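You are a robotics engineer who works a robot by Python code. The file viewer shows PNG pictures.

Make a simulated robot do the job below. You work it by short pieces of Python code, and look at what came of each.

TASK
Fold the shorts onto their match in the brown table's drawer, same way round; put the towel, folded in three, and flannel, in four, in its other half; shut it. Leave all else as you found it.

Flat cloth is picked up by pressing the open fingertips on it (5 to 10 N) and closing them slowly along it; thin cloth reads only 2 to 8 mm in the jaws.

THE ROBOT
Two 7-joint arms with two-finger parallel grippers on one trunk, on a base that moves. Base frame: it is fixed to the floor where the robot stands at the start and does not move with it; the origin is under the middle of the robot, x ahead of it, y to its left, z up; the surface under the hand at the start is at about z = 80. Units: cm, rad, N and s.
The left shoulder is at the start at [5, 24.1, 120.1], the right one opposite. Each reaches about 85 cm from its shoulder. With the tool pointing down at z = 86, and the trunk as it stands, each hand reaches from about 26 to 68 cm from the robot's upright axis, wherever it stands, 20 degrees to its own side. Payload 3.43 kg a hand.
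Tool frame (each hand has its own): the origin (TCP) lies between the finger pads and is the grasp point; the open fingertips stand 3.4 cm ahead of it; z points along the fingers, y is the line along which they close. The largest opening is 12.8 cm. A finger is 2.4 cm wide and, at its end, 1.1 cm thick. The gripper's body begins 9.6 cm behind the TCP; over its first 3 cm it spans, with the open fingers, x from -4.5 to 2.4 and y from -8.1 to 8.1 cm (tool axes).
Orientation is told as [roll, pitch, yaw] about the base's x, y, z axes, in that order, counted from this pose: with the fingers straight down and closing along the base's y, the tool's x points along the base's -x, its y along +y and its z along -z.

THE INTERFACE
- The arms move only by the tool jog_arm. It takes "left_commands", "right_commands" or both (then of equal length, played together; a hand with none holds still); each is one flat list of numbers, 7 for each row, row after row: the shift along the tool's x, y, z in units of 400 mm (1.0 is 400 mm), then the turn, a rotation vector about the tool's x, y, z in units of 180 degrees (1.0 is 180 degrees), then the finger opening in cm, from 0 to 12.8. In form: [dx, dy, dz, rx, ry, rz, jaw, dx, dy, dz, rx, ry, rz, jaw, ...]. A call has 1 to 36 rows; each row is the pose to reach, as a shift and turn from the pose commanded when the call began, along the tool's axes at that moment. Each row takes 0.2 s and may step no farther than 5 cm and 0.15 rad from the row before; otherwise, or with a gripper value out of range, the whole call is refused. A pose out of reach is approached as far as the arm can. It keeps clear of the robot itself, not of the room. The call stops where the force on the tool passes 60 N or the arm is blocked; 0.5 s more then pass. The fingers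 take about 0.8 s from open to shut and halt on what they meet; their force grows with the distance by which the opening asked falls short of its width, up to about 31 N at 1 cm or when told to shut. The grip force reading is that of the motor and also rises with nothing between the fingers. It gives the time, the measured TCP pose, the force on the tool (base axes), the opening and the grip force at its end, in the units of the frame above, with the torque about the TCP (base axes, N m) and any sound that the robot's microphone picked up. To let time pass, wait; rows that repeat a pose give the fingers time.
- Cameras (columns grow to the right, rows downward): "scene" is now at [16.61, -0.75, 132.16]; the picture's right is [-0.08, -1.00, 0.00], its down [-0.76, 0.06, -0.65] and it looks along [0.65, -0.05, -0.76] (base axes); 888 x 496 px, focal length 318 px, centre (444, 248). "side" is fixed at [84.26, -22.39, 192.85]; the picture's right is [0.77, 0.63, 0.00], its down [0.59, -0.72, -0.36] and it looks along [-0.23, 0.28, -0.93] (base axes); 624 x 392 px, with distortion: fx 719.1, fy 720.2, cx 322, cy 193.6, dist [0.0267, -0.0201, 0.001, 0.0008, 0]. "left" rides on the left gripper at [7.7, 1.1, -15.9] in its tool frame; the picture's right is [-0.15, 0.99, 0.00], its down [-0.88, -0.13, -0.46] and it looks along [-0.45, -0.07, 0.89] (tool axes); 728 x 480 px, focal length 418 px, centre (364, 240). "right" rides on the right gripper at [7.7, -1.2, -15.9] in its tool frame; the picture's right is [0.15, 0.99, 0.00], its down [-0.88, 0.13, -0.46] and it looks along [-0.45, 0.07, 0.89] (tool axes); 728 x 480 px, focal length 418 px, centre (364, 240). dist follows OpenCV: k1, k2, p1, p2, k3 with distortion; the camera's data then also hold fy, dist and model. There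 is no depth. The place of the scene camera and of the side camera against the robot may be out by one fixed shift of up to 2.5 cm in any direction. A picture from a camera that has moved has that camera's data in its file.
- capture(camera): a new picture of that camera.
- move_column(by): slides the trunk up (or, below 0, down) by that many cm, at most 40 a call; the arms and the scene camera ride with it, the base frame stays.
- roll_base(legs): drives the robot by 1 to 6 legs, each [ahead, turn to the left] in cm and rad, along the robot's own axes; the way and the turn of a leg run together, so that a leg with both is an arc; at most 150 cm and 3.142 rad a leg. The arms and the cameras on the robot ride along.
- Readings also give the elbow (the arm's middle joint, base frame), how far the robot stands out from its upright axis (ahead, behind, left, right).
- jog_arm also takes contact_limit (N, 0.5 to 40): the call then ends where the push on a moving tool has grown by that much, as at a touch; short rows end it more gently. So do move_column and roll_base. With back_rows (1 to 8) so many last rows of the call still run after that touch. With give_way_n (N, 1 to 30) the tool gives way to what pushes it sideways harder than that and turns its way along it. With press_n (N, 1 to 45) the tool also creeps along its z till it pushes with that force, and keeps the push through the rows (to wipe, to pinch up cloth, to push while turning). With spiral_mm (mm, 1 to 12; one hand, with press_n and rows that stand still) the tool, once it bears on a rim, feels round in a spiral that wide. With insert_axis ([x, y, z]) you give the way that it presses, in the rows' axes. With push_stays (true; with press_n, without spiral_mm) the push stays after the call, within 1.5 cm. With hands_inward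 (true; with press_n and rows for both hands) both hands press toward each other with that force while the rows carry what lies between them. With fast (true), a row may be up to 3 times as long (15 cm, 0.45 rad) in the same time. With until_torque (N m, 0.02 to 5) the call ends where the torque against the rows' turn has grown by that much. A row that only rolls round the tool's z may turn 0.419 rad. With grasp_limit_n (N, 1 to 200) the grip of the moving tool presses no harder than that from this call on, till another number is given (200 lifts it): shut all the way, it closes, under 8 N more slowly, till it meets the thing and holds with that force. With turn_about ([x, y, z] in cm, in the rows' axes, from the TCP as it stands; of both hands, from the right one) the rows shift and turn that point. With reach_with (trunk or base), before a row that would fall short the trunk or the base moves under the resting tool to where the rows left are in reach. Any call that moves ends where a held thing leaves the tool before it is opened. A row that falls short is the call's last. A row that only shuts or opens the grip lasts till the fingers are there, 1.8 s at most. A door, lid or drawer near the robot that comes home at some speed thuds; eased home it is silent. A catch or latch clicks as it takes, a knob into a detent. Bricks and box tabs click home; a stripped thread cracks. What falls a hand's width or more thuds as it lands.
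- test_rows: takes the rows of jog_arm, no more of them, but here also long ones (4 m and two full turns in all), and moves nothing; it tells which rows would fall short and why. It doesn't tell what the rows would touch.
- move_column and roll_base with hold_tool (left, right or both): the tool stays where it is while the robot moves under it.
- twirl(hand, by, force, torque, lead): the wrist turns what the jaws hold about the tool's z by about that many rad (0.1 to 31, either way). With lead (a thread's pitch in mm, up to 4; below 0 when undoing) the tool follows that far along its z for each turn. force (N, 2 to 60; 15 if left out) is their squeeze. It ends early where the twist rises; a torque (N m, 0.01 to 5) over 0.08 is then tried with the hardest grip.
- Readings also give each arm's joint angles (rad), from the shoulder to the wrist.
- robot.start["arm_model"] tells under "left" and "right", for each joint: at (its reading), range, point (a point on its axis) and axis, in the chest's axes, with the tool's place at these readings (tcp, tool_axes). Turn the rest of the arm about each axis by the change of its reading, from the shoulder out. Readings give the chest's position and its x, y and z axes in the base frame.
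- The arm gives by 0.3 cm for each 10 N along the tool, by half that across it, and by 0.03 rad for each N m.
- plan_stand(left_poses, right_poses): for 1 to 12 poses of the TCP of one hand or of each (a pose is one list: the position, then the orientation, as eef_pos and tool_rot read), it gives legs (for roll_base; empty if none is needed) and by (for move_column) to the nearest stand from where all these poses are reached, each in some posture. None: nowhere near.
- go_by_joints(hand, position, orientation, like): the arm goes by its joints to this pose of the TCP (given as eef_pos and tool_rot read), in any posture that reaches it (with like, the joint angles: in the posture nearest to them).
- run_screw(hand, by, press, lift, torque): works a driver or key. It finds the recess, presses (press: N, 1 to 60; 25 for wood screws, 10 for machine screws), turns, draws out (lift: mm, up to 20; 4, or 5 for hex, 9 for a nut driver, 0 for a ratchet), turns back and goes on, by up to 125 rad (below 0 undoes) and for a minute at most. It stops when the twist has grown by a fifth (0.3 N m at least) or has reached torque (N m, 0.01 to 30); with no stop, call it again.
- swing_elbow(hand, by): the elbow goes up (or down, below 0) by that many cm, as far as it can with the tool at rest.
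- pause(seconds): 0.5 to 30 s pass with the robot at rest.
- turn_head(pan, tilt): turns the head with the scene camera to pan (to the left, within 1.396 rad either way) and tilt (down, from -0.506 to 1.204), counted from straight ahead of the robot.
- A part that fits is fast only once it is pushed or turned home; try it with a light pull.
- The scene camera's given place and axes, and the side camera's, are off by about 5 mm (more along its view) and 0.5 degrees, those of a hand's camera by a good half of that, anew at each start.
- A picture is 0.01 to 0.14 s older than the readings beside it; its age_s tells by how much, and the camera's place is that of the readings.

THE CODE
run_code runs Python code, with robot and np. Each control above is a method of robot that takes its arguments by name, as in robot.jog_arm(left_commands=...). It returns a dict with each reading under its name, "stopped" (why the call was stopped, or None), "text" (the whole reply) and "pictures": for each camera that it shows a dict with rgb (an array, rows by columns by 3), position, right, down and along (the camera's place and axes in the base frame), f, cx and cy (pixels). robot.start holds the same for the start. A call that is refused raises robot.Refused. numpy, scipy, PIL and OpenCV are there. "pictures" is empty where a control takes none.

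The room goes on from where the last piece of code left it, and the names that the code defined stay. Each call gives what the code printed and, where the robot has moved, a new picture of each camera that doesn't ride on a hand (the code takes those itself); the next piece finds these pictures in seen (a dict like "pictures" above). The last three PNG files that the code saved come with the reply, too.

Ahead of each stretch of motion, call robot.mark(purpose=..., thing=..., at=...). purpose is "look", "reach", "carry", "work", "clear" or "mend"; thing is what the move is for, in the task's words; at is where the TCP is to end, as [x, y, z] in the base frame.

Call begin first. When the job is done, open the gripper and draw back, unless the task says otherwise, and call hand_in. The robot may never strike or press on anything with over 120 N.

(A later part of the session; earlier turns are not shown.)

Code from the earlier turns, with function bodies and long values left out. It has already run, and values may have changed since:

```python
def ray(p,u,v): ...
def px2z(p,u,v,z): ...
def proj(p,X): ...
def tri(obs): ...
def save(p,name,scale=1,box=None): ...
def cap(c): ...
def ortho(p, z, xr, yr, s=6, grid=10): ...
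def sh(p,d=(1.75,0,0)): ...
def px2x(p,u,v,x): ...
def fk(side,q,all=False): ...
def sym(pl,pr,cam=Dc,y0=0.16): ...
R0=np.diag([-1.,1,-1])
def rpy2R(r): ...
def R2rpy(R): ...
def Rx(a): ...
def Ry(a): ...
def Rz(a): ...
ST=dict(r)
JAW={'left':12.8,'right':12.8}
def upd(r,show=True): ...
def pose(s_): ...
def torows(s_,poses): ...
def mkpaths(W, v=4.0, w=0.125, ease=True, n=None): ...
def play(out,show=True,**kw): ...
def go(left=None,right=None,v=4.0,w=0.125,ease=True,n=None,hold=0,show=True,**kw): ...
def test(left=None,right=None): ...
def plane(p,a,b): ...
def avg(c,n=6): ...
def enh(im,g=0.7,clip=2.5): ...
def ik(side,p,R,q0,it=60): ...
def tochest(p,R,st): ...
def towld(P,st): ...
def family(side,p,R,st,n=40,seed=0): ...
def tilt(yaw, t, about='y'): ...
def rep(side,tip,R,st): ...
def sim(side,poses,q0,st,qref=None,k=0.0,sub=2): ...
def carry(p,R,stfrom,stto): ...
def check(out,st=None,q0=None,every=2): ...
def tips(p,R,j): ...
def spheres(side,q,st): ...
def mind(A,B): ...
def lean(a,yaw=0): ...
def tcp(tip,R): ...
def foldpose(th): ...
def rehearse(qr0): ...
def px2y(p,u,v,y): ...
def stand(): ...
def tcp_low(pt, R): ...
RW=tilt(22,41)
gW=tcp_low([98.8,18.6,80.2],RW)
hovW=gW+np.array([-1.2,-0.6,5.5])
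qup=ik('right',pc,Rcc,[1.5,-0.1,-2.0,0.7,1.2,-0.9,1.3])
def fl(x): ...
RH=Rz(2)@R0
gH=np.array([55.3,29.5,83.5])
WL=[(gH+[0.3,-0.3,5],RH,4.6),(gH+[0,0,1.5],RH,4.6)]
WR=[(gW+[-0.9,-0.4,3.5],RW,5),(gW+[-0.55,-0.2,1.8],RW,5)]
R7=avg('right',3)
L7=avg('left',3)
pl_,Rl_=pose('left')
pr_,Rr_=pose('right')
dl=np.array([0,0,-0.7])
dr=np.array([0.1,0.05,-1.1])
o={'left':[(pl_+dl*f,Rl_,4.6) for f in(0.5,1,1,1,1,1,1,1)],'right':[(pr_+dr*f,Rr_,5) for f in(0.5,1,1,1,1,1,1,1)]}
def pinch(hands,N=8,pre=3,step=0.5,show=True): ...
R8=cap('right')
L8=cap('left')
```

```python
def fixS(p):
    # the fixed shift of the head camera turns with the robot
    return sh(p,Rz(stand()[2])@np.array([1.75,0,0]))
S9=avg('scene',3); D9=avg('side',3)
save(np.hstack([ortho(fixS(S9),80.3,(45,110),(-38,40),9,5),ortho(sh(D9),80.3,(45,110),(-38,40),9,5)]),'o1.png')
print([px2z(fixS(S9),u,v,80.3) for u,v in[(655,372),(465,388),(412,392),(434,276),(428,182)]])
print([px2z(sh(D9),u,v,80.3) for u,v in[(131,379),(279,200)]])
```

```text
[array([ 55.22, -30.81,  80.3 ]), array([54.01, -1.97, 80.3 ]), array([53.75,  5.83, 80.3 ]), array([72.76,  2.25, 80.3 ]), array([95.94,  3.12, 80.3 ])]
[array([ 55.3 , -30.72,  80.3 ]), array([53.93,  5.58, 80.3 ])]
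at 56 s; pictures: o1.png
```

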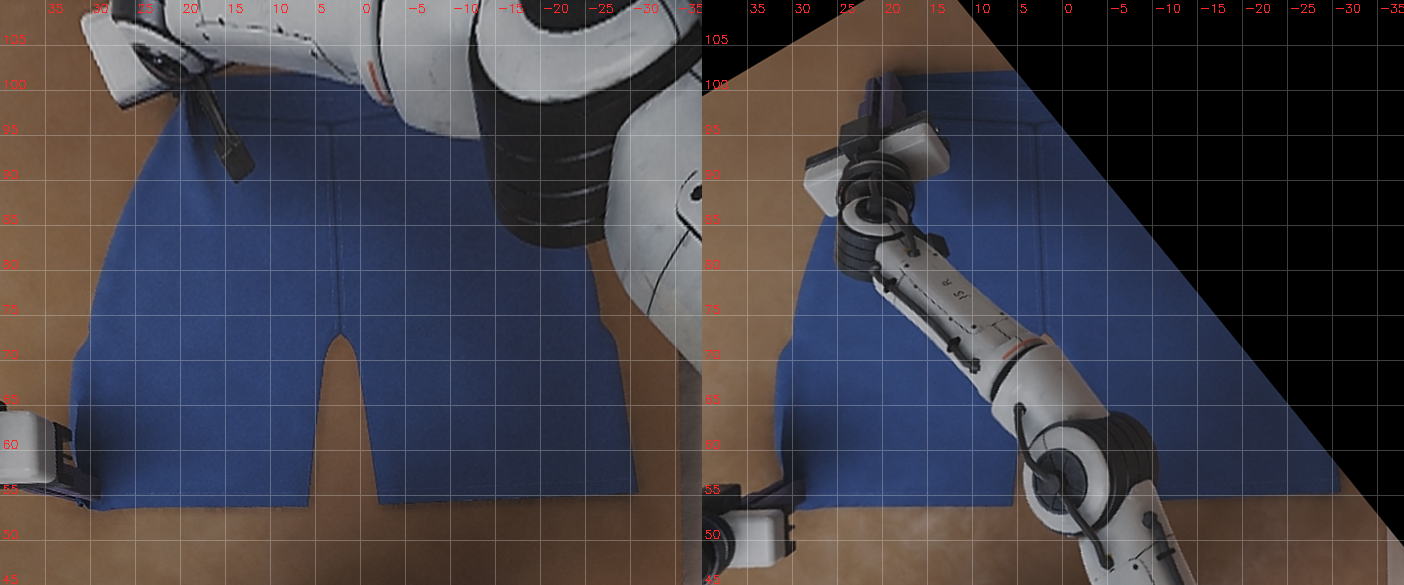

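```python
pl_,Rl_=pose('left'); pr_,Rr_=pose('right')
tL0=pl_+Rl_[:,2]*3.4; tR0=pr_+Rr_[:,2]*3.4; print(tL0,tR0)
def foldpose(th,endlean=20):
    c,s=np.cos(np.radians(th)),np.sin(np.radians(th)); f=(1-c)/2
    RL=lean(np.interp(th,[0,20,80,120,150,180],[0,0,18,35,32,endlean]),2)
    yl=np.interp(c,[-1,0,1],[-24.6,3.0,tL0[1]]); zl=tL0[2]+np.interp(th,[0,90,180],[25,23.5,19])*s+1.2*f
    L_=tcp([tL0[0]+1.6*f+2.0*s,yl,zl],RL)
    RR=tilt(np.interp(th,[0,90,180],[22,10,-8]),np.interp(th,[0,90,180],[41.3,38,33]))
    yr=np.interp(c,[-1,0,1],[-11.8,3.6,tR0[1]])
    return (L_,RL),(tcp([tR0[0]+0.6*f-0.8*s,yr,tR0[2]+13.5*s+0.9*f],RR),RR)
def rehearse(seq,**kw):
    ql=np.array(ST['left_joint angles']); qr=np.array(ST['right_joint angles']); rowsL=[];rowsR=[]
    for st,th in seq:
        (a,Ra),(b,Rb)=foldpose(th,**kw)
        ql,el=sim('left',[(a,Ra)]*2,ql,st)[-1]; qr,er=sim('right',[(b,Rb)]*2,qr,st)[-1]
        A,B=spheres('left',ql,st),spheres('right',qr,st)
        print(th,'hd %.0f'%st[2],'L',a,'el',A[7,:3],'e%.1f'%el,'| R',b,'el',B[7,:3],'e%.1f'%er,'| gap %.1f wall %.1f'%(mind(A,B),min((A[:,1]-A[:,3]).min(),(B[:,1]-B[:,3]).min())),'d %.1f'%np.linalg.norm(a+Ra[:,2]*3.4-b-Rb[:,2]*3.4))
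        rowsL.append((*carry(a,Ra,st,stand()),0)); rowsR.append((*carry(b,Rb,st,stand()),0))
    return rowsL,rowsR
rl,rr=rehearse([(stand(),t) for t in range(0,181,10)])
print(test(rl,rr))
stB=(27,-0.4,0,120.1); s0=np.array(stand())
rl,rr=rehearse([(stand(),t) for t in range(20,81,20)]+[(tuple(s0+(np.array(stB)-s0)*f),80) for f in(.5,1)]+[(stB,t) for t in range(100,181,10)],endlean=10)
print(test(rl,rr))
```

```text
[55.46 29.44 80.45] [100.18  19.22  81.04]
0 hd 12 L [55.46 29.44 83.85] el [ 37.29  53.04 111.56] e0.0 | R [98.1  18.38 83.59] el [ 65.91  -9.07 112.38] e0.0 | gap 20.4 wall -28.6 d 45.9
10 hd 12 L [55.82 29.04 88.17] el [ 37.97  53.2  112.94] e0.0 | R [97.96 18.2  85.96] el [ 66.82 -10.   114.24] e0.0 | gap 19.4 wall -28.6 d 45.4
20 hd 12 L [56.19 27.85 92.32] el [ 39.63  52.87 114.05] e0.0 | R [97.83 17.55 88.26] el [ 67.66 -11.2  116.09] e0.0 | gap 18.4 wall -28.6 d 44.9
30 hd 12 L [56.57 26.08 96.18] el [ 40.9   52.56 115.16] e0.0 | R [97.73 16.45 90.44] el [ 68.38 -12.65 117.88] e0.0 | gap 17.7 wall -28.6 d 44.4
40 hd 12 L [56.93 23.61 99.61] el [ 42.92  51.74 116.1 ] e0.0 | R [97.65 14.94 92.43] el [ 68.98 -14.34 119.54] e0.0 | gap 17.1 wall -28.6 d 44.0
50 hd 12 L [ 57.28  20.53 102.54] el [ 45.44  50.38 116.95] e0.0 | R [97.59 13.07 94.16] el [ 69.44 -16.24 121.03] e0.0 | gap 16.4 wall -28.6 d 43.5
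60 hd 12 L [ 57.59  16.93 104.86] el [ 48.16  48.49 117.72] e0.0 | R [97.55 10.89 95.59] el [ 69.73 -18.3  122.31] e0.0 | gap 15.8 wall -28.6 d 43.2
70 hd 12 L [ 57.87  12.92 106.53] el [ 50.82  46.12 118.34] e0.0 | R [97.55  8.48 96.67] el [ 69.87 -20.45 123.34] e0.0 | gap 14.9 wall -28.6 d 42.9
80 hd 12 L [ 58.09   8.64 107.49] el [ 53.21  43.38 118.67] e0.0 | R [97.57  5.9  97.37] el [ 69.86 -22.64 124.1 ] e0.0 | gap 14.1 wall -28.6 d 42.6
90 hd 12 L [ 58.26   4.29 107.7 ] el [ 54.92  40.88 118.23] e0.0 | R [97.61  3.24 97.67] el [ 69.71 -24.79 124.58] e0.0 | gap 13.5 wall -30.8 d 42.5
100 hd 12 L [ 58.37  -0.28 106.85] el [ 56.31  38.21 117.1 ] e0.0 | R [97.69  0.64 97.56] el [ 69.5  -26.59 124.78] e0.0 | gap 12.6 wall -32.6 d 42.4
110 hd 12 L [ 58.41  -4.7  105.32] el [ 57.22  35.64 115.44] e0.0 | R [97.8  -1.88 97.05] el [ 69.26 -28.22 124.72] e0.0 | gap 11.8 wall -34.2 d 42.5
120 hd 12 L [ 58.39  -8.85 103.19] el [ 57.61  33.29 113.28] e0.0 | R [97.92 -4.24 96.14] el [ 69.01 -29.59 124.43] e0.0 | gap 11.2 wall -35.6 d 42.7
130 hd 12 L [ 58.31 -12.84 100.72] el [ 58.35  29.42 112.6 ] e0.0 | R [98.07 -6.37 94.88] el [ 68.81 -30.66 123.92] e0.0 | gap 8.8 wall -36.7 d 43.0
140 hd 12 L [ 58.16 -16.29  97.86] el [ 58.47  26.02 111.65] e0.0 | R [98.23 -8.2  93.29] el [ 68.69 -31.37 123.22] e0.0 | gap 7.5 wall -37.4 d 43.4
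150 hd 12 L [ 57.95 -19.1   94.7 ] el [ 58.14  23.18 110.53] e0.0 | R [98.4  -9.67 91.42] el [ 68.68 -31.69 122.34] e0.0 | gap 7.6 wall -37.7 d 43.9
160 hd 12 L [ 57.7  -21.34  91.46] el [ 57.65  19.73 110.14] e0.0 | R [ 98.58 -10.74  89.34] el [ 68.77 -31.59 121.3 ] e0.0 | gap 7.7 wall -37.6 d 44.5
170 hd 12 L [ 57.4  -22.8   88.13] el [ 56.84  16.86 109.6 ] e0.0 | R [ 98.76 -11.37  87.11] el [ 68.95 -31.06 120.09] e0.0 | gap 6.1 wall -37.1 d 45.0
180 hd 12 L [ 57.06 -23.44  84.85] el [ 53.78  15.74 104.11] e1.1 | R [ 98.94 -11.54  84.79] el [ 69.17 -30.09 118.73] e0.0 | gap 6.5 wall -36.1 d 45.6
left hand would fall short: row 18, 19 (row 18: the arm would meet the robot's body; short by 3.7 cm and 0.07 rad; no clear posture reaches the last pose from here; it does with the tool turned by [-0.524, -0.017, 0.017] rad about the base axes; with reach_with the robot looks for a place from which the rows are in reach)
20 hd 12 L [56.19 27.85 92.32] el [ 39.63  52.87 114.04] e0.0 | R [97.83 17.55 88.26] el [ 67.66 -11.2  116.09] e0.0 | gap 18.4 wall -28.6 d 44.9
40 hd 12 L [56.93 23.61 99.61] el [ 42.92  51.74 116.08] e0.0 | R [97.65 14.94 92.43] el [ 68.98 -14.34 119.54] e0.0 | gap 17.1 wall -28.6 d 44.0
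60 hd 12 L [ 57.59  16.93 104.86] el [ 48.17  48.48 117.69] e0.0 | R [97.55 10.89 95.59] el [ 69.73 -18.29 122.31] e0.0 | gap 15.8 wall -28.6 d 43.2
80 hd 12 L [ 58.09   8.64 107.49] el [ 53.22  43.36 118.62] e0.0 | R [97.57  5.9  97.37] el [ 69.86 -22.64 124.1 ] e0.0 | gap 14.1 wall -28.6 d 42.6
80 hd 6 L [ 58.09   8.64 107.49] el [ 54.62  43.51 118.47] e0.0 | R [97.57  5.9  97.37] el [ 66.41 -20.98 122.67] e0.0 | gap 12.9 wall -29.7 d 42.6
80 hd 0 L [ 58.09   8.64 107.49] el [ 55.8   43.61 118.4 ] e0.0 | R [97.57  5.9  97.37] el [ 62.41 -18.16 120.71] e0.0 | gap 10.9 wall -30.5 d 42.6
100 hd 0 L [ 58.37  -0.28 106.85] el [ 59.3   38.17 116.84] e0.0 | R [97.69  0.64 97.56] el [ 62.96 -22.62 121.86] e0.0 | gap 9.0 wall -30.5 d 42.4
110 hd 0 L [ 58.41  -4.7  105.32] el [ 60.32  35.5  115.18] e0.0 | R [97.8  -1.88 97.05] el [ 63.01 -24.33 121.95] e0.0 | gap 8.0 wall -30.5 d 42.5
120 hd 0 L [ 58.39  -8.85 103.19] el [ 60.75  33.11 113.  ] e0.0 | R [97.92 -4.24 96.14] el [ 63.   -25.73 121.75] e0.0 | gap 7.3 wall -31.7 d 42.7
130 hd 0 L [ 58.31 -12.84 100.72] el [ 61.53  29.11 112.13] e0.0 | R [98.07 -6.37 94.88] el [ 62.96 -26.78 121.27] e0.0 | gap 5.9 wall -32.8 d 43.0
140 hd 0 L [ 58.16 -16.29  97.86] el [ 61.65  25.68 111.03] e0.0 | R [98.23 -8.2  93.29] el [ 62.93 -27.44 120.54] e0.0 | gap 5.3 wall -33.4 d 43.4
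150 hd 0 L [ 57.95 -19.1   94.7 ] el [ 61.29  22.88 109.8 ] e0.0 | R [98.4  -9.67 91.42] el [ 62.9  -27.65 119.56] e0.0 | gap 5.5 wall -33.7 d 43.9
160 hd 0 L [ 57.7  -21.52  91.54] el [ 60.88  18.1  110.15] e0.0 | R [ 98.58 -10.74  89.34] el [ 62.89 -27.38 118.36] e0.0 | gap 4.8 wall -33.4 d 44.5
170 hd 0 L [ 57.4  -23.17  88.27] el [ 59.74  13.83 110.23] e0.0 | R [ 98.76 -11.37  87.11] el [ 62.84 -26.57 116.92] e0.0 | gap 0.6 wall -32.6 d 45.0
180 hd 0 L [ 57.06 -24.01  85.  ] el [ 58.03  10.09 110.02] e0.0 | R [ 98.94 -11.54  84.79] el [ 62.68 -25.14 115.24] e0.0 | gap -2.2 wall -31.5 d 45.6
left hand would fall short: row 15 (row 15: the arm would meet the robot's body; short by 2.6 cm and 0.105 rad; no clear posture reaches the last pose from here; it does with the tool turned by [-0.506, -0.14, 0.0] rad about the base axes; with reach_with the robot looks for a place from which the rows are in reach)
at 56 s; pictures: scene, side
```

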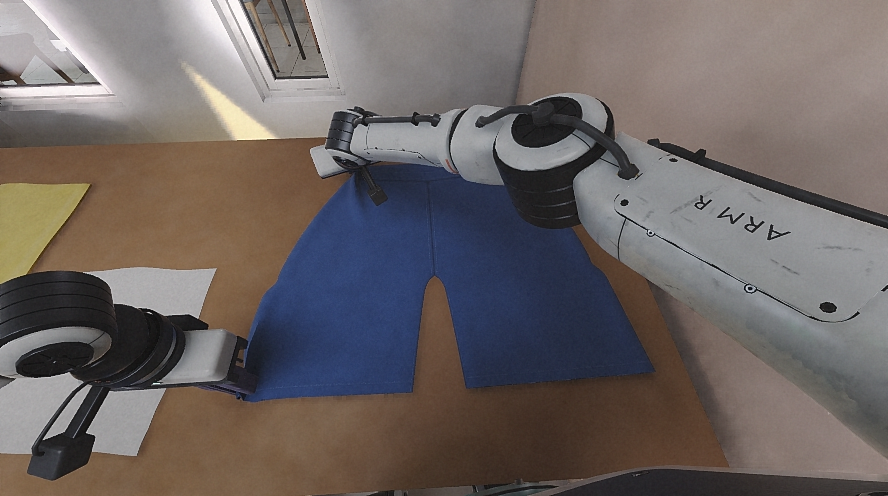

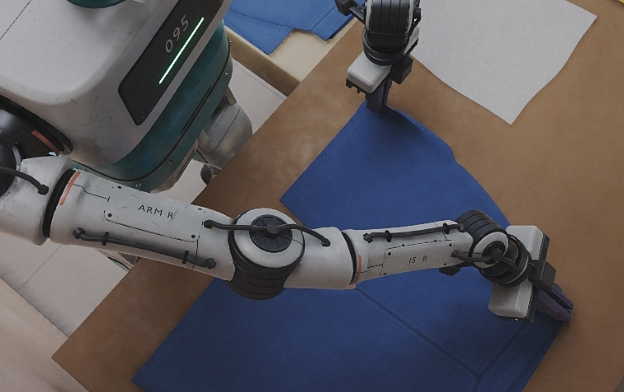

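```python
def foldpose(th,endlean=35):
    c,s=np.cos(np.radians(th)),np.sin(np.radians(th)); f=(1-c)/2
    RL=lean(np.interp(th,[0,20,80,120,150,180],[0,0,18,36,38,endlean]),2)
    yl=np.interp(c,[-1,0,1],[-24.6,3.0,tL0[1]]); zl=tL0[2]+np.interp(th,[0,90,180],[25,23.5,19])*s+1.4*f
    L_=tcp([tL0[0]+1.6*f+2.0*s,yl,zl],RL)
    RR=tilt(np.interp(th,[0,90,180],[22,10,-5]),np.interp(th,[0,30,90,140,180],[41.3,39,26,21,21]))
    yr=np.interp(c,[-1,0,1],[-11.8,3.6,tR0[1]])
    return (L_,RL),(tcp([tR0[0]+0.3*f-0.8*s,yr,tR0[2]+13.5*s+0.9*f],RR),RR)
rl,rr=rehearse([(stand(),t) for t in range(0,181,10)])
print(test(rl,rr))
```

```text
0 hd 12 L [55.46 29.44 83.85] el [ 37.29  53.04 111.56] e0.0 | R [98.1  18.38 83.59] el [ 65.91  -9.07 112.38] e0.0 | gap 20.4 wall -28.6 d 45.9
10 hd 12 L [55.82 29.04 88.17] el [ 37.97  53.2  112.94] e0.0 | R [97.97 18.2  85.97] el [ 66.76  -9.88 114.2 ] e0.0 | gap 19.5 wall -28.6 d 45.4
20 hd 12 L [56.19 27.85 92.33] el [ 39.63  52.87 114.05] e0.0 | R [97.86 17.56 88.29] el [ 67.56 -10.99 116.03] e0.0 | gap 18.6 wall -28.6 d 44.9
30 hd 12 L [56.57 26.08 96.19] el [ 40.9   52.56 115.17] e0.0 | R [97.76 16.47 90.49] el [ 68.28 -12.38 117.79] e0.0 | gap 18.0 wall -28.6 d 44.4
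40 hd 12 L [56.93 23.61 99.64] el [ 42.92  51.74 116.11] e0.0 | R [97.74 14.98 92.54] el [ 68.78 -13.67 119.31] e0.0 | gap 17.6 wall -28.6 d 43.9
50 hd 12 L [ 57.28  20.53 102.57] el [ 45.44  50.38 116.97] e0.0 | R [97.75 13.13 94.33] el [ 69.2  -15.18 120.66] e0.0 | gap 17.1 wall -28.6 d 43.5
60 hd 12 L [ 57.59  16.93 104.91] el [ 48.17  48.48 117.75] e0.0 | R [97.79 10.97 95.82] el [ 69.53 -16.86 121.78] e0.0 | gap 16.7 wall -28.6 d 43.1
70 hd 12 L [ 57.87  12.92 106.59] el [ 50.83  46.11 118.38] e0.0 | R [97.85  8.57 96.95] el [ 69.75 -18.64 122.65] e0.0 | gap 16.1 wall -28.6 d 42.8
80 hd 12 L [ 58.09   8.64 107.57] el [ 53.22  43.37 118.73] e0.0 | R [97.94  6.   97.7 ] el [ 69.88 -20.44 123.26] e0.0 | gap 15.4 wall -28.6 d 42.5
90 hd 12 L [ 58.26   4.3  107.79] el [ 54.87  40.96 118.23] e0.0 | R [98.06  3.34 98.04] el [ 69.91 -22.19 123.59] e0.0 | gap 14.9 wall -28.6 d 42.4
100 hd 12 L [ 58.37  -0.25 106.95] el [ 56.21  38.38 117.02] e0.0 | R [98.14  0.72 97.94] el [ 69.86 -24.09 123.75] e0.0 | gap 13.8 wall -30.1 d 42.3
110 hd 12 L [ 58.41  -4.66 105.43] el [ 57.09  35.89 115.26] e0.0 | R [98.25 -1.83 97.43] el [ 69.75 -25.8  123.66] e0.0 | gap 11.7 wall -31.8 d 42.3
120 hd 12 L [ 58.39  -8.8  103.3 ] el [ 57.44  33.62 113.  ] e0.0 | R [98.38 -4.22 96.53] el [ 69.6  -27.25 123.33] e0.0 | gap 10.0 wall -33.3 d 42.5
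130 hd 12 L [ 58.31 -12.71 100.8 ] el [ 57.94  30.36 111.73] e0.0 | R [98.54 -6.37 95.27] el [ 69.46 -28.39 122.79] e0.0 | gap 8.0 wall -34.4 d 42.8
140 hd 12 L [ 58.16 -16.08  97.89] el [ 57.89  27.6  110.2 ] e0.0 | R [98.71 -8.23 93.68] el [ 69.36 -29.15 122.05] e0.0 | gap 7.0 wall -35.2 d 43.2
150 hd 12 L [ 57.95 -18.81  94.69] el [ 57.43  25.4  108.53] e0.0 | R [98.84 -9.74 91.8 ] el [ 69.25 -29.82 121.22] e0.0 | gap 7.5 wall -35.8 d 43.7
160 hd 12 L [ 57.7  -20.89  91.36] el [ 56.89  23.23 107.29] e0.0 | R [ 98.98 -10.84  89.7 ] el [ 69.22 -30.04 120.24] e0.0 | gap 8.6 wall -36.0 d 44.2
170 hd 12 L [ 57.4  -22.18  87.98] el [ 56.17  21.71 106.03] e0.0 | R [ 99.12 -11.5   87.45] el [ 69.26 -29.79 119.11] e0.0 | gap 10.4 wall -35.8 d 44.8
180 hd 12 L [ 57.06 -22.65  84.64] el [ 55.41  20.9  104.79] e0.0 | R [ 99.26 -11.69  85.11] el [ 69.35 -29.08 117.84] e0.0 | gap 11.2 wall -35.1 d 45.3
every row is in reach
at 56 s; pictures: scene, side
```

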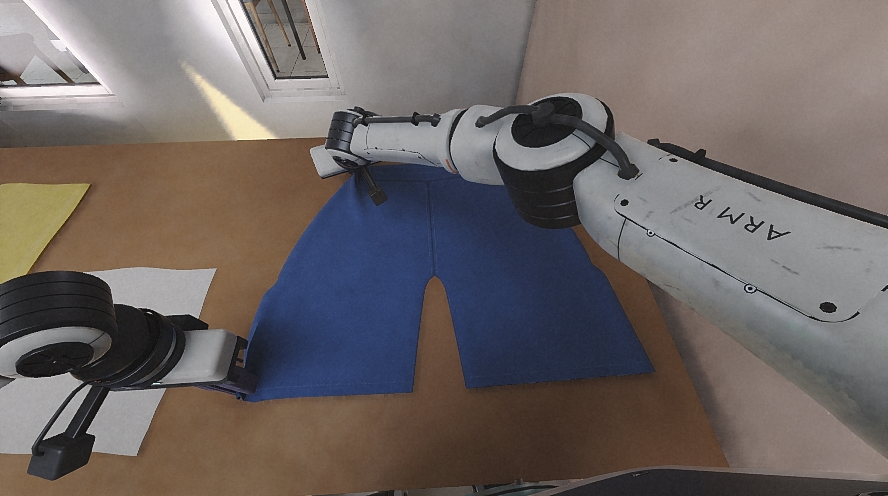

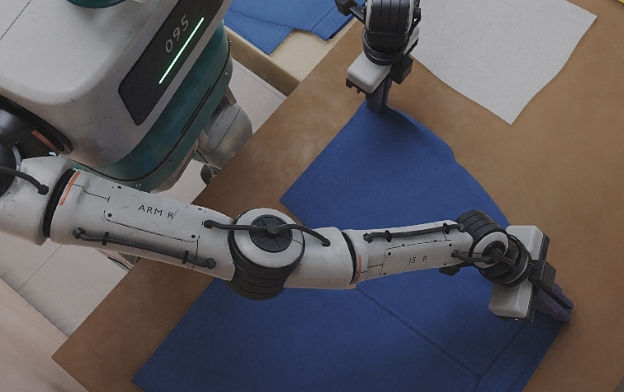

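```python
def foldrows(ths):
    o={'left':[],'right':[]}
    for th in ths:
        (a,Ra),(b,Rb)=foldpose(th); o['left'].append((a,Ra,0)); o['right'].append((b,Rb,0))
    return o
robot.mark(purpose="work",thing="the shorts",at=fl(foldpose(180)[0][0]))
r=play(foldrows([1,3,6,10,15,20,25,30,35,40,44,47]))
def hands(name='a.png',box=(160,20,580,340),s=1.6):
    a,b=cap('left'),cap('right'); x0,y0,x1,y1=box
    save(np.hstack([a['rgb'][y0:y1,x0:x1],b['rgb'][y0:y1,x0:x1]]),name,s); return a,b
_=hands()
```

```text
t 58.5 stopped None base [28.51, -0.21, 0.218] chest [29.08, -0.12, 120.15] out [73.0, 28.0, 53.0, 30.0]
  left [57.23, 21.44, 101.33] [-0.134, 0.012, 0.037] F [1.3, 0.5, -1.3] gap 0.44 gf 30.8 el [45.0, 50.8, 116.6] q [1.37, 0.859, -1.173, 2.288, 1.688, -1.719, 1.25]
  right [97.8, 13.6, 93.29] [0.003, -0.607, 0.276] F [-1.1, 0.8, -1.6] gap 0.41 gf 31.0 el [69.1, -14.7, 119.9] q [1.583, 0.016, -1.911, 0.901, 1.271, -0.929, 1.028]
  >> left joints allow a turn about the tool's z of: [4.189, -1.745] | right joints allow a turn about the tool's z of: [2.094, -4.014] | stops so far: 1
at 59 s; pictures: scene, side, a.png
```

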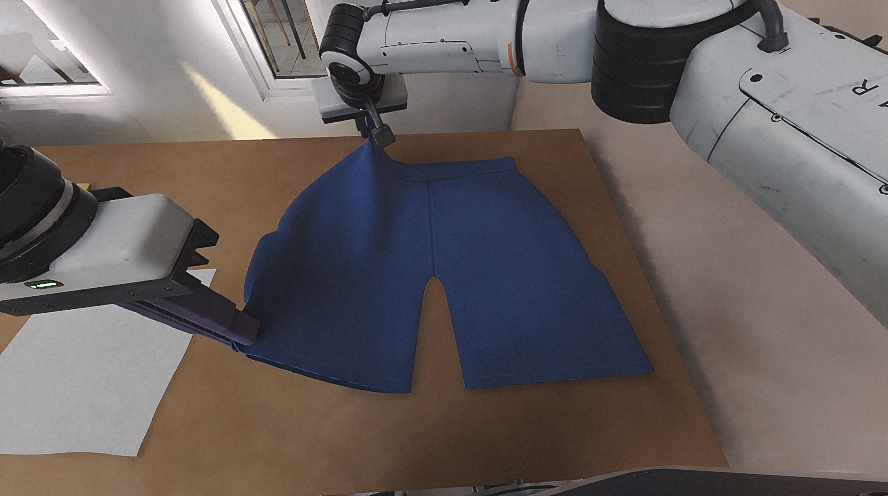

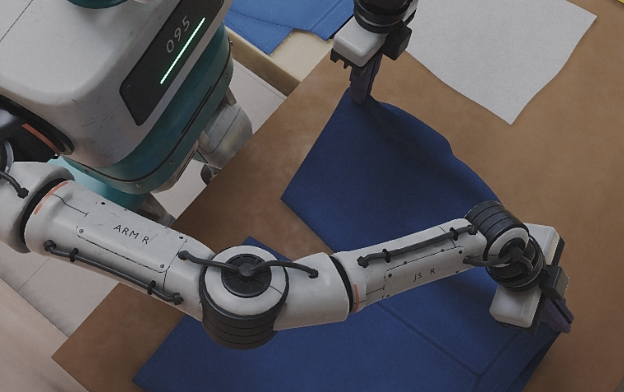

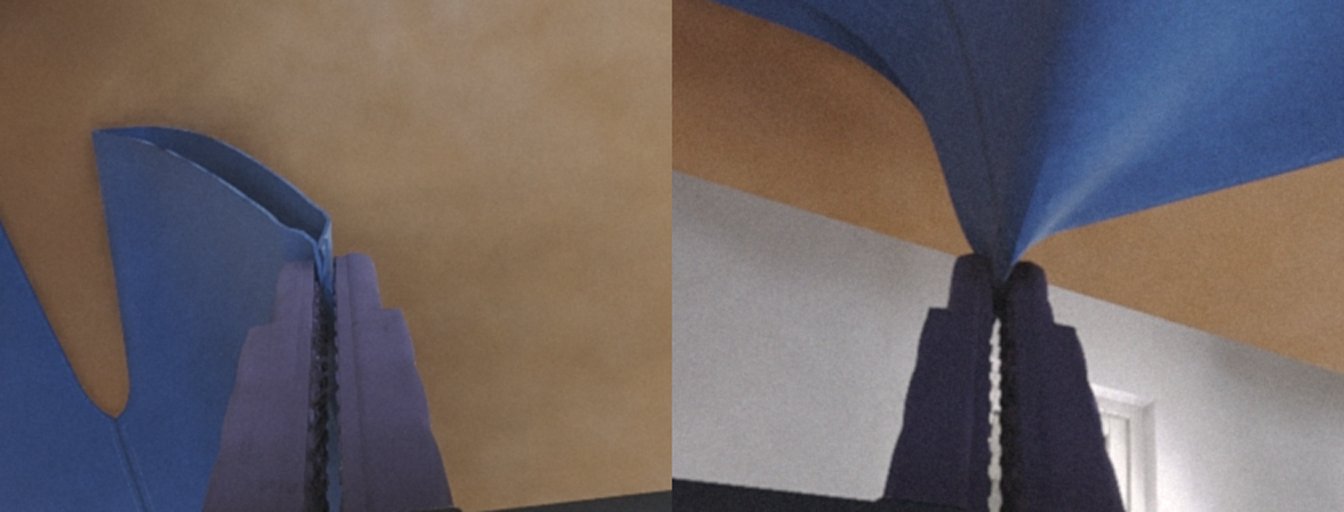

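```python
r=play(foldrows([50,55,61,68,75,82,89,96,103,110,117,124,131,137,142,146,148]))
_=hands()
S9=avg('scene',2); D9=avg('side',2)
save(np.hstack([ortho(fixS(S9),80.3,(45,110),(-38,20),9,5),ortho(sh(D9),80.3,(45,110),(-38,20),9,5)]),'o1.png')
```

```text
t 62.8 stopped None base [28.51, -0.21, 0.218] chest [29.07, -0.11, 120.19] out [69.0, 28.0, 30.0, 45.0]
  left [58.0, -18.28, 95.45] [-0.661, 0.019, 0.026] F [1.1, -0.3, -1.1] gap 0.44 gf 31.1 el [57.7, 25.8, 108.8] q [1.185, -0.093, -1.482, 1.799, 1.18, -1.11, 1.663]
  right [98.72, -9.45, 92.22] [0.002, -0.37, 0.002] F [-0.8, 0.9, 0.0] gap 0.41 gf 30.7 el [69.2, -29.9, 121.2] q [1.627, 0.511, -1.887, 1.166, 1.426, -1.091, 0.948]
  >> left joints allow a turn about the tool's z of: [4.712, -1.571] | right joints allow a turn about the tool's z of: [2.094, -3.84] | stops so far: 1
at 63 s; pictures: scene, side, a.png, o1.png
```

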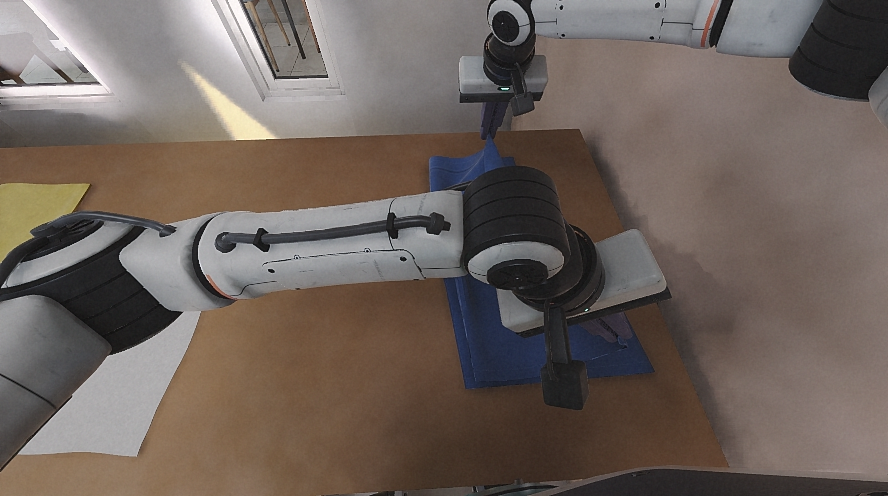

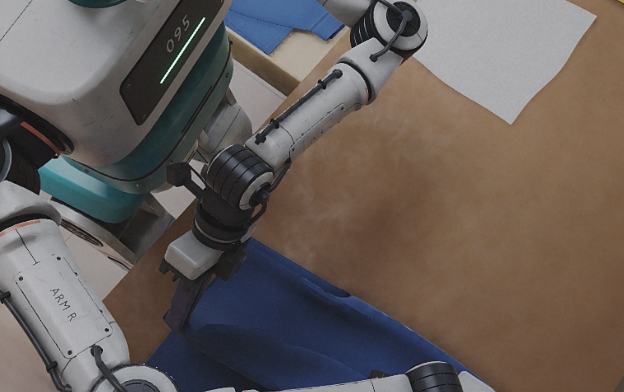

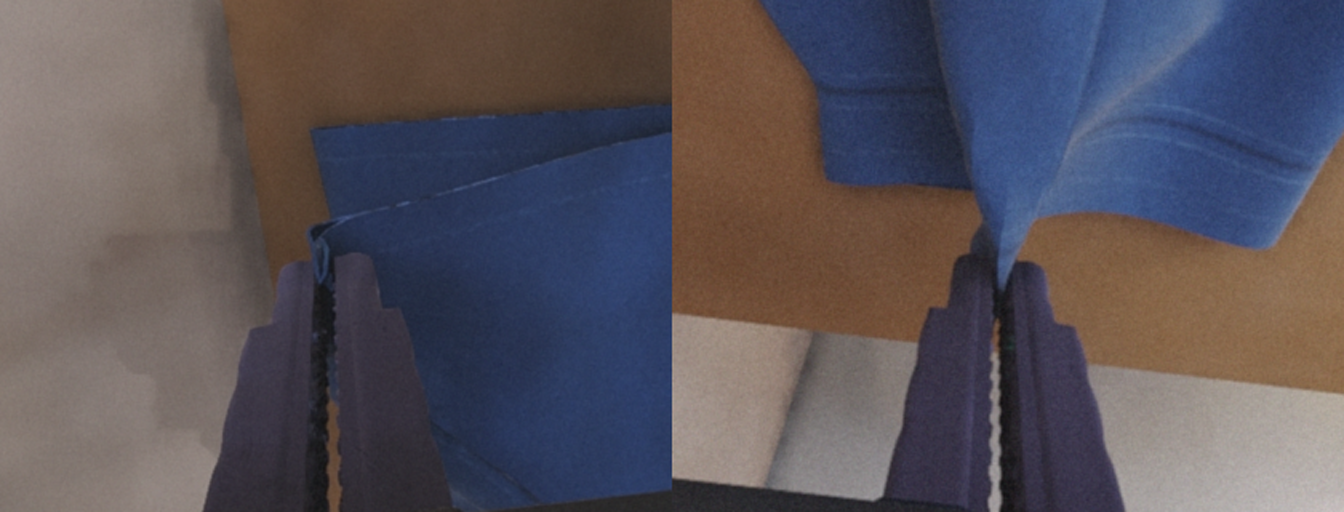

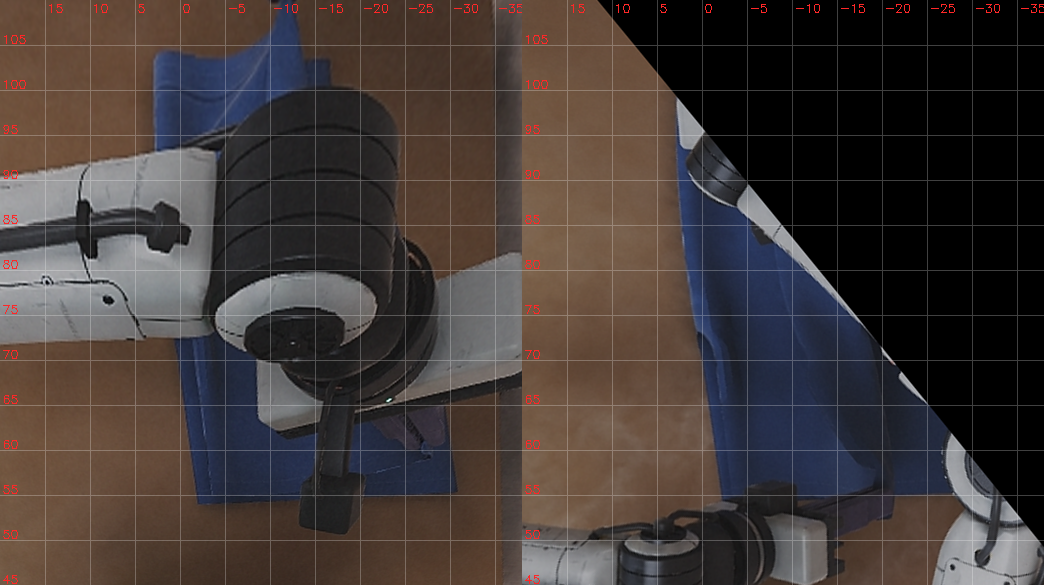

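```python
o=foldrows([151,156,162,168,173,177,180])
for k in range(7):
    f=(k+1)/7
    a,Ra,j=o['left'][k]; o['left'][k]=(a+[0,-1.1*f,0],Ra,j)
    a,Ra,j=o['right'][k]; o['right'][k]=(a+[0,-0.6*f,0],Ra,j)
tt=test(o['left'],o['right']); print(tt)
if 'every' in tt:
    r=play(o)
    a,b=hands(box=(100,0,640,340),s=1.4)
```

```text
left hand would fall short: row 7 (row 7: the arm would meet the robot's body; short by 1.0 cm and 0.0 rad; the last pose is in reach with the trunk moved by -5.0 cm; with reach_with the robot looks for a place from which the rows are in reach)
at 63 s; pictures: scene, side
```

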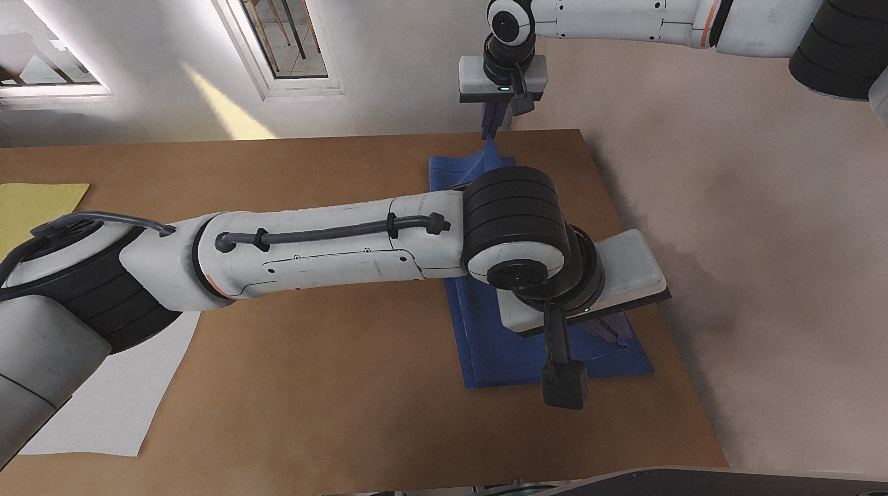

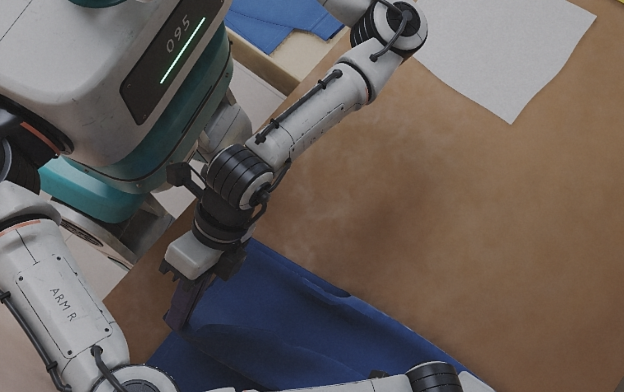

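```python
def laydown(pb,endlean=35):
    o={'left':[],'right':[]}
    ths=[151,156,162,168,173,177,180]
    for k,th in enumerate(ths):
        f=(k+1)/7
        (a,Ra),(b,Rb)=foldpose(th,endlean); t=a+Ra[:,2]*3.4+[0,-1.1*f,0]; Ra=Ry(pb*f)@Ra
        o['left'].append((tcp(t,Ra),Ra,0)); o['right'].append((b+[0,-0.6*f,0],Rb,0))
    return o
for pb,el in[(6,35),(10,35),(10,30),(14,28),(14,22),(20,20)]:
    o=laydown(pb,el); a,Ra,_=o['left'][-1]; b,Rb,_=o['right'][-1]
    L_=o['left']+[(a+[0,-1.5,1],Ra,3),(a+[0,-3.5,1.6],Ra,3),(a+[1,-3,7],Ra,3)]; R__=o['right']+[(b+[0,-1.5,0.3],Rb,3),(b+[0,-3.5,0.6],Rb,3),(b+[0,-3.5,7],Rb,3)]
    print(pb,el,test(L_,R__))
```

```text
6 35 left hand would fall short: row 6, 7, 8, 9, 10 (row 6: the arm would meet the robot's body; short by 0.4 cm and 0.0 rad; no clear posture reaches the last pose from here; it does with the tool turned by [-0.262, 0.0, 0.035] rad about the base axes; with reach_with the robot looks for a place from which the rows are in reach)
10 35 left hand would fall short: row 6, 7, 8, 9, 10 (row 6: the arm would meet the robot's body; short by 0.6 cm and 0.017 rad; no clear posture reaches the last pose from here; it does with the tool turned by [-0.262, 0.0, 0.052] rad about the base axes; with reach_with the robot looks for a place from which the rows are in reach)
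10 30 left hand would fall short: row 5, 6, 7, 8, 9, 10 (row 5: the arm would meet the robot's body; short by 1.7 cm and 0.035 rad; no clear posture reaches the last pose from here; it does with the tool turned by [-0.506, -0.017, 0.105] rad about the base axes; with reach_with the robot looks for a place from which the rows are in reach)
14 28 left hand would fall short: row 4, 5, 6, 7, 8, 9, 10 (row 4: the arm would meet the robot's body; short by 0.7 cm and 0.017 rad; no clear posture reaches the last pose from here; it does with the tool turned by [-0.506, -0.017, 0.14] rad about the base axes; with reach_with the robot looks for a place from which the rows are in reach)
14 22 left hand would fall short: row 4, 5, 6, 7, 8, 9, 10 (row 4: the arm would meet the robot's body; short by 1.8 cm and 0.052 rad; no clear posture reaches the last pose from here; it does with the tool turned by [-0.506, -0.017, 0.14] rad about the base axes; with reach_with the robot looks for a place from which the rows are in reach)
20 20 left hand would fall short: row 4, 5, 6, 7, 8, 9, 10 (row 4: the arm would meet the robot's body; short by 2.3 cm and 0.087 rad; no clear posture reaches the last pose from here; it does with the tool turned by [-0.489, -0.017, 0.192] rad about the base axes; with reach_with the robot looks for a place from which the rows are in reach)
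at 63 s; pictures: scene, side
```

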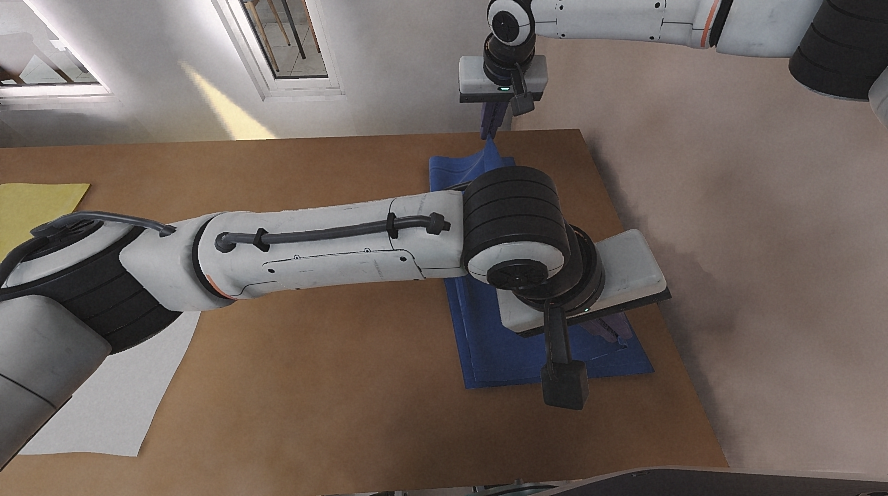

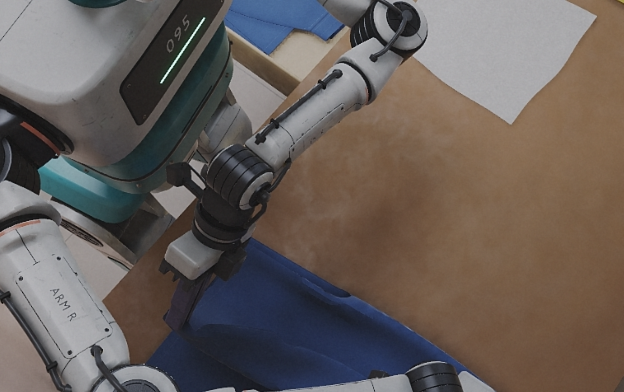

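```python
def full(pb,el):
    o=laydown(pb,el); a,Ra,_=o['left'][-1]; b,Rb,_=o['right'][-1]
    L_=o['left']+[(a+[0,-1.5,1],Ra,3),(a+[0,-3.5,1.6],Ra,3),(a+[1,-2,7],Ra,3)]; R__=o['right']+[(b+[0,-1.5,0.3],Rb,3),(b+[0,-3.5,0.6],Rb,3),(b+[0,-3.5,7],Rb,3)]
    return L_,R__
for pb,el in[(-8,35),(-15,35),(-15,42)]:
    print(pb,el,test(*full(pb,el)))
s0=np.array(stand())
for hd in(0,3):
  for pb,el in[(0,30),(0,24),(-8,22)]:
    stB=(29,-0.2,hd,120.15); L_,R__=full(pb,el)
    L_=[(*pose('left'),0)]+L_; R__=[(*pose('right'),0)]+R__
    L2_=[(*carry(p_,R1,stB,stand()),j) for p_,R1,j in L_]; R2_=[(*carry(p_,R1,stB,stand()),j) for p_,R1,j in R__]
    ql=sim('left',L2_,ST['left_joint angles'],stand()); qr=sim('right',R2_,ST['right_joint angles'],stand())
    print(hd,pb,el,test(L2_,R2_)[:150],np.array([mind(spheres('left',a[0],stB),spheres('right',b[0],stB)) for a,b in zip(ql,qr)]))
```

```text
-8 35 left hand would fall short: row 8, 9, 10 (row 8: the arm would meet the robot's body; short by 1.7 cm and 0.0 rad; no clear posture reaches the last pose from here; it does with the tool turned by [-0.262, 0.0, -0.035] rad about the base axes; with reach_with the robot looks for a place from which the rows are in reach)
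-15 35 left hand would fall short: row 8, 9, 10 (row 8: the arm would meet the robot's body; short by 1.4 cm and 0.0 rad; no clear posture reaches the last pose from here; it does with the base -10.0 cm ahead and 0.0 to the left; it does with the tool turned by [-0.262, 0.0, -0.07] rad about the base axes; with reach_with the robot looks for a place from which the rows are in reach)
-15 42 left hand would fall short: row 5, 6, 7, 8, 9, 10 (row 5: the arm would meet the robot's body; short by 1.6 cm and 0.035 rad; another posture of the arm reaches the last pose; with reach_with the robot looks for a place from which the rows are in reach)
0 0 30 every row is in reach [4.88 4.9  5.13 5.7  6.26 5.57 5.05 4.68 4.11 3.38 3.98]
0 0 24 left hand would fall short: row 10, 11 (row 10: the arm would meet the robot's body; short by 1.8 cm and 0.0 rad; another posture of the arm reaches t [4.88 4.86 4.91 5.36 4.57 3.46 2.61 2.03 1.43 0.7  1.19]
0 -8 22 left hand would fall short: row 9, 10, 11 (row 9: the arm would meet the robot's body; short by 1.4 cm and 0.0 rad; no clear posture reaches the last  [4.88 4.86 4.88 5.36 3.99 2.83 2.11 1.72 0.92 0.2  0.08]
3 0 30 left hand would fall short: row 10 (row 10: the arm would meet the robot's body; short by 0.9 cm and 0.0 rad; another posture of the arm reaches the l [5.92 5.97 6.19 6.79 7.43 6.84 6.48 6.25 5.34 4.49 4.89]
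3 0 24 left hand would fall short: row 9, 10, 11 (row 9: the arm would meet the robot's body; short by 1.6 cm and 0.0 rad; no clear posture reaches the last  [5.92 5.93 5.96 6.43 5.73 4.69 3.99 3.53 2.61 1.77 2.07]
3 -8 22 left hand would fall short: row 8, 9, 10, 11 (row 8: the arm would meet the robot's body; short by 1.1 cm and 0.035 rad; no clear posture reaches the  [5.92 5.86 5.8  6.21 5.28 4.18 3.5  3.12 2.03 1.68 0.6 ]
at 63 s; pictures: scene, side
```

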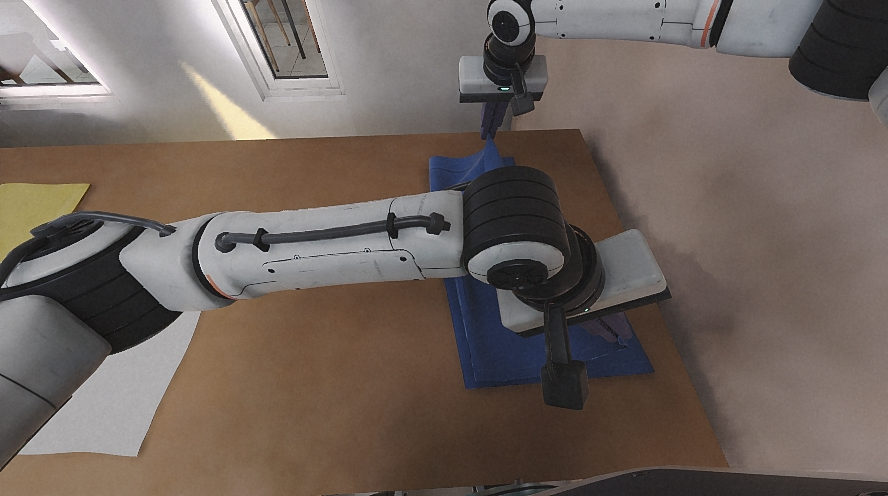

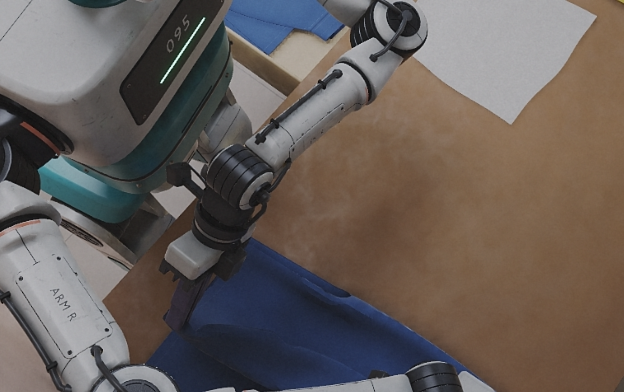

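```python
r=upd(robot.roll_base(legs=[[0.0,-0.218]],hold_tool='both'))
o=laydown(0,31)
tt=test(*full(0,31)); print(tt)
if 'every' in tt and not r['stopped']:
    r=play(o)
a,b=hands(box=(100,0,640,340),s=1.4)
```

```text
t 65.9 stopped None base [29.22, 0.26, -0.01] chest [29.07, -0.11, 120.14] out [72.0, 28.0, 32.0, 32.0]
  left [58.03, -18.25, 95.41] [-0.66, 0.017, 0.028] F [0.3, -0.6, -1.5] gap 0.44 gf 31.4 el [63.0, 25.4, 108.7] q [1.185, 0.113, -1.461, 1.97, 1.075, -1.131, 1.861]
  right [98.73, -9.42, 92.17] [0.0, -0.37, -0.002] F [-0.4, 0.0, -0.7] gap 0.41 gf 31.4 el [65.0, -25.0, 119.2] q [1.559, 0.082, -1.833, 0.723, 1.522, -1.096, 0.702]
  >> stops so far: 1
every row is in reach
t 67.7 stopped None base [29.22, 0.26, -0.01] chest [29.07, -0.09, 120.09] out [73.0, 28.0, 30.0, 30.0]
  left [57.07, -23.96, 84.79] [-0.548, 0.019, 0.03] F [2.7, 1.0, 0.6] gap 0.44 gf 31.6 el [60.8, 18.2, 105.1] q [1.063, -0.12, -1.635, 1.618, 0.96, -1.058, 1.815]
  right [99.28, -12.27, 85.14] [0.0, -0.363, -0.084] F [-0.8, -0.3, 1.6] gap 0.41 gf 31.2 el [64.6, -23.9, 114.9] q [1.417, 0.045, -1.826, 0.555, 1.478, -1.009, 0.684]
  >> left joints allow a turn about the tool's z of: [3.142, -1.571] | right joints allow a turn about the tool's z of: [2.269, -3.665] | stops so far: 1
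at 68 s; pictures: scene, side, a.png
```

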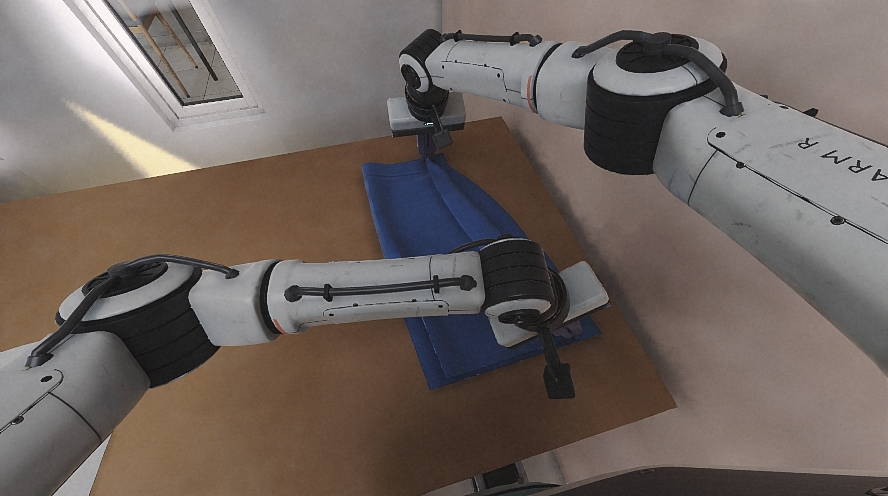

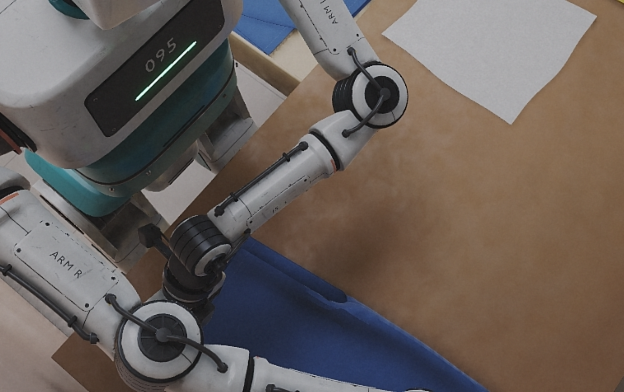

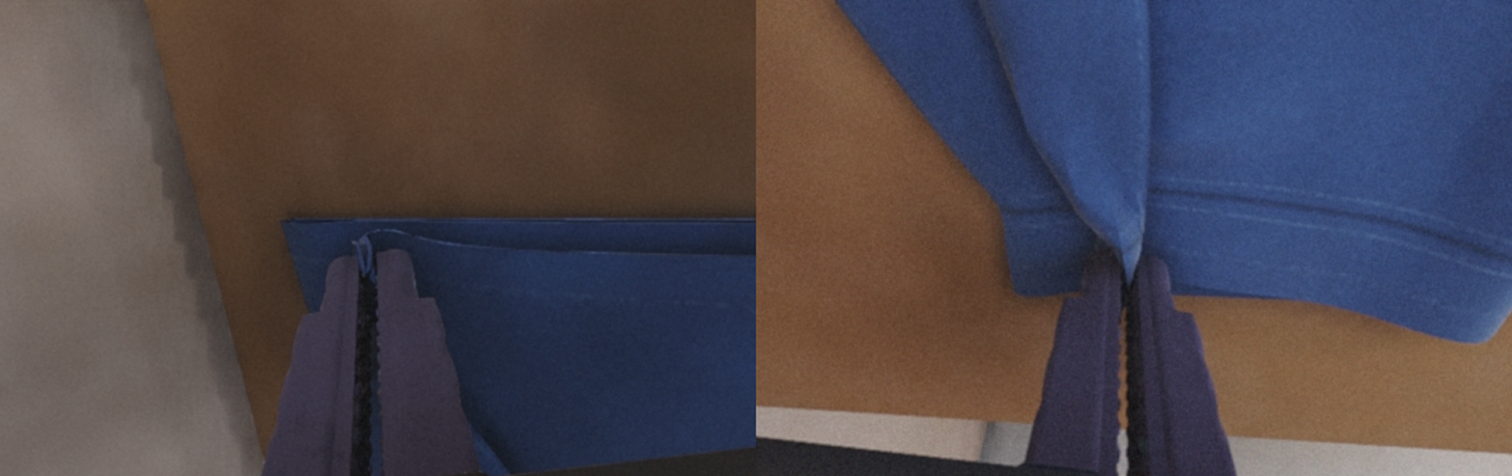

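```python
S9=avg('scene',3); a=avg('left',2); b=avg('right',2)
save(enh(S9['rgb'][120:420,330:660]),'a.png',3.5)
save(np.hstack([enh(ortho(fixS(S9),81,(45,110),(-38,10),9,5)),enh(ortho(b,81,(45,110),(-38,10),9,5))]),'o1.png')
save(np.hstack([enh(a['rgb']),enh(b['rgb'])]),'b.png')
```

```text
at 68 s; pictures: a.png, o1.png, b.png
```

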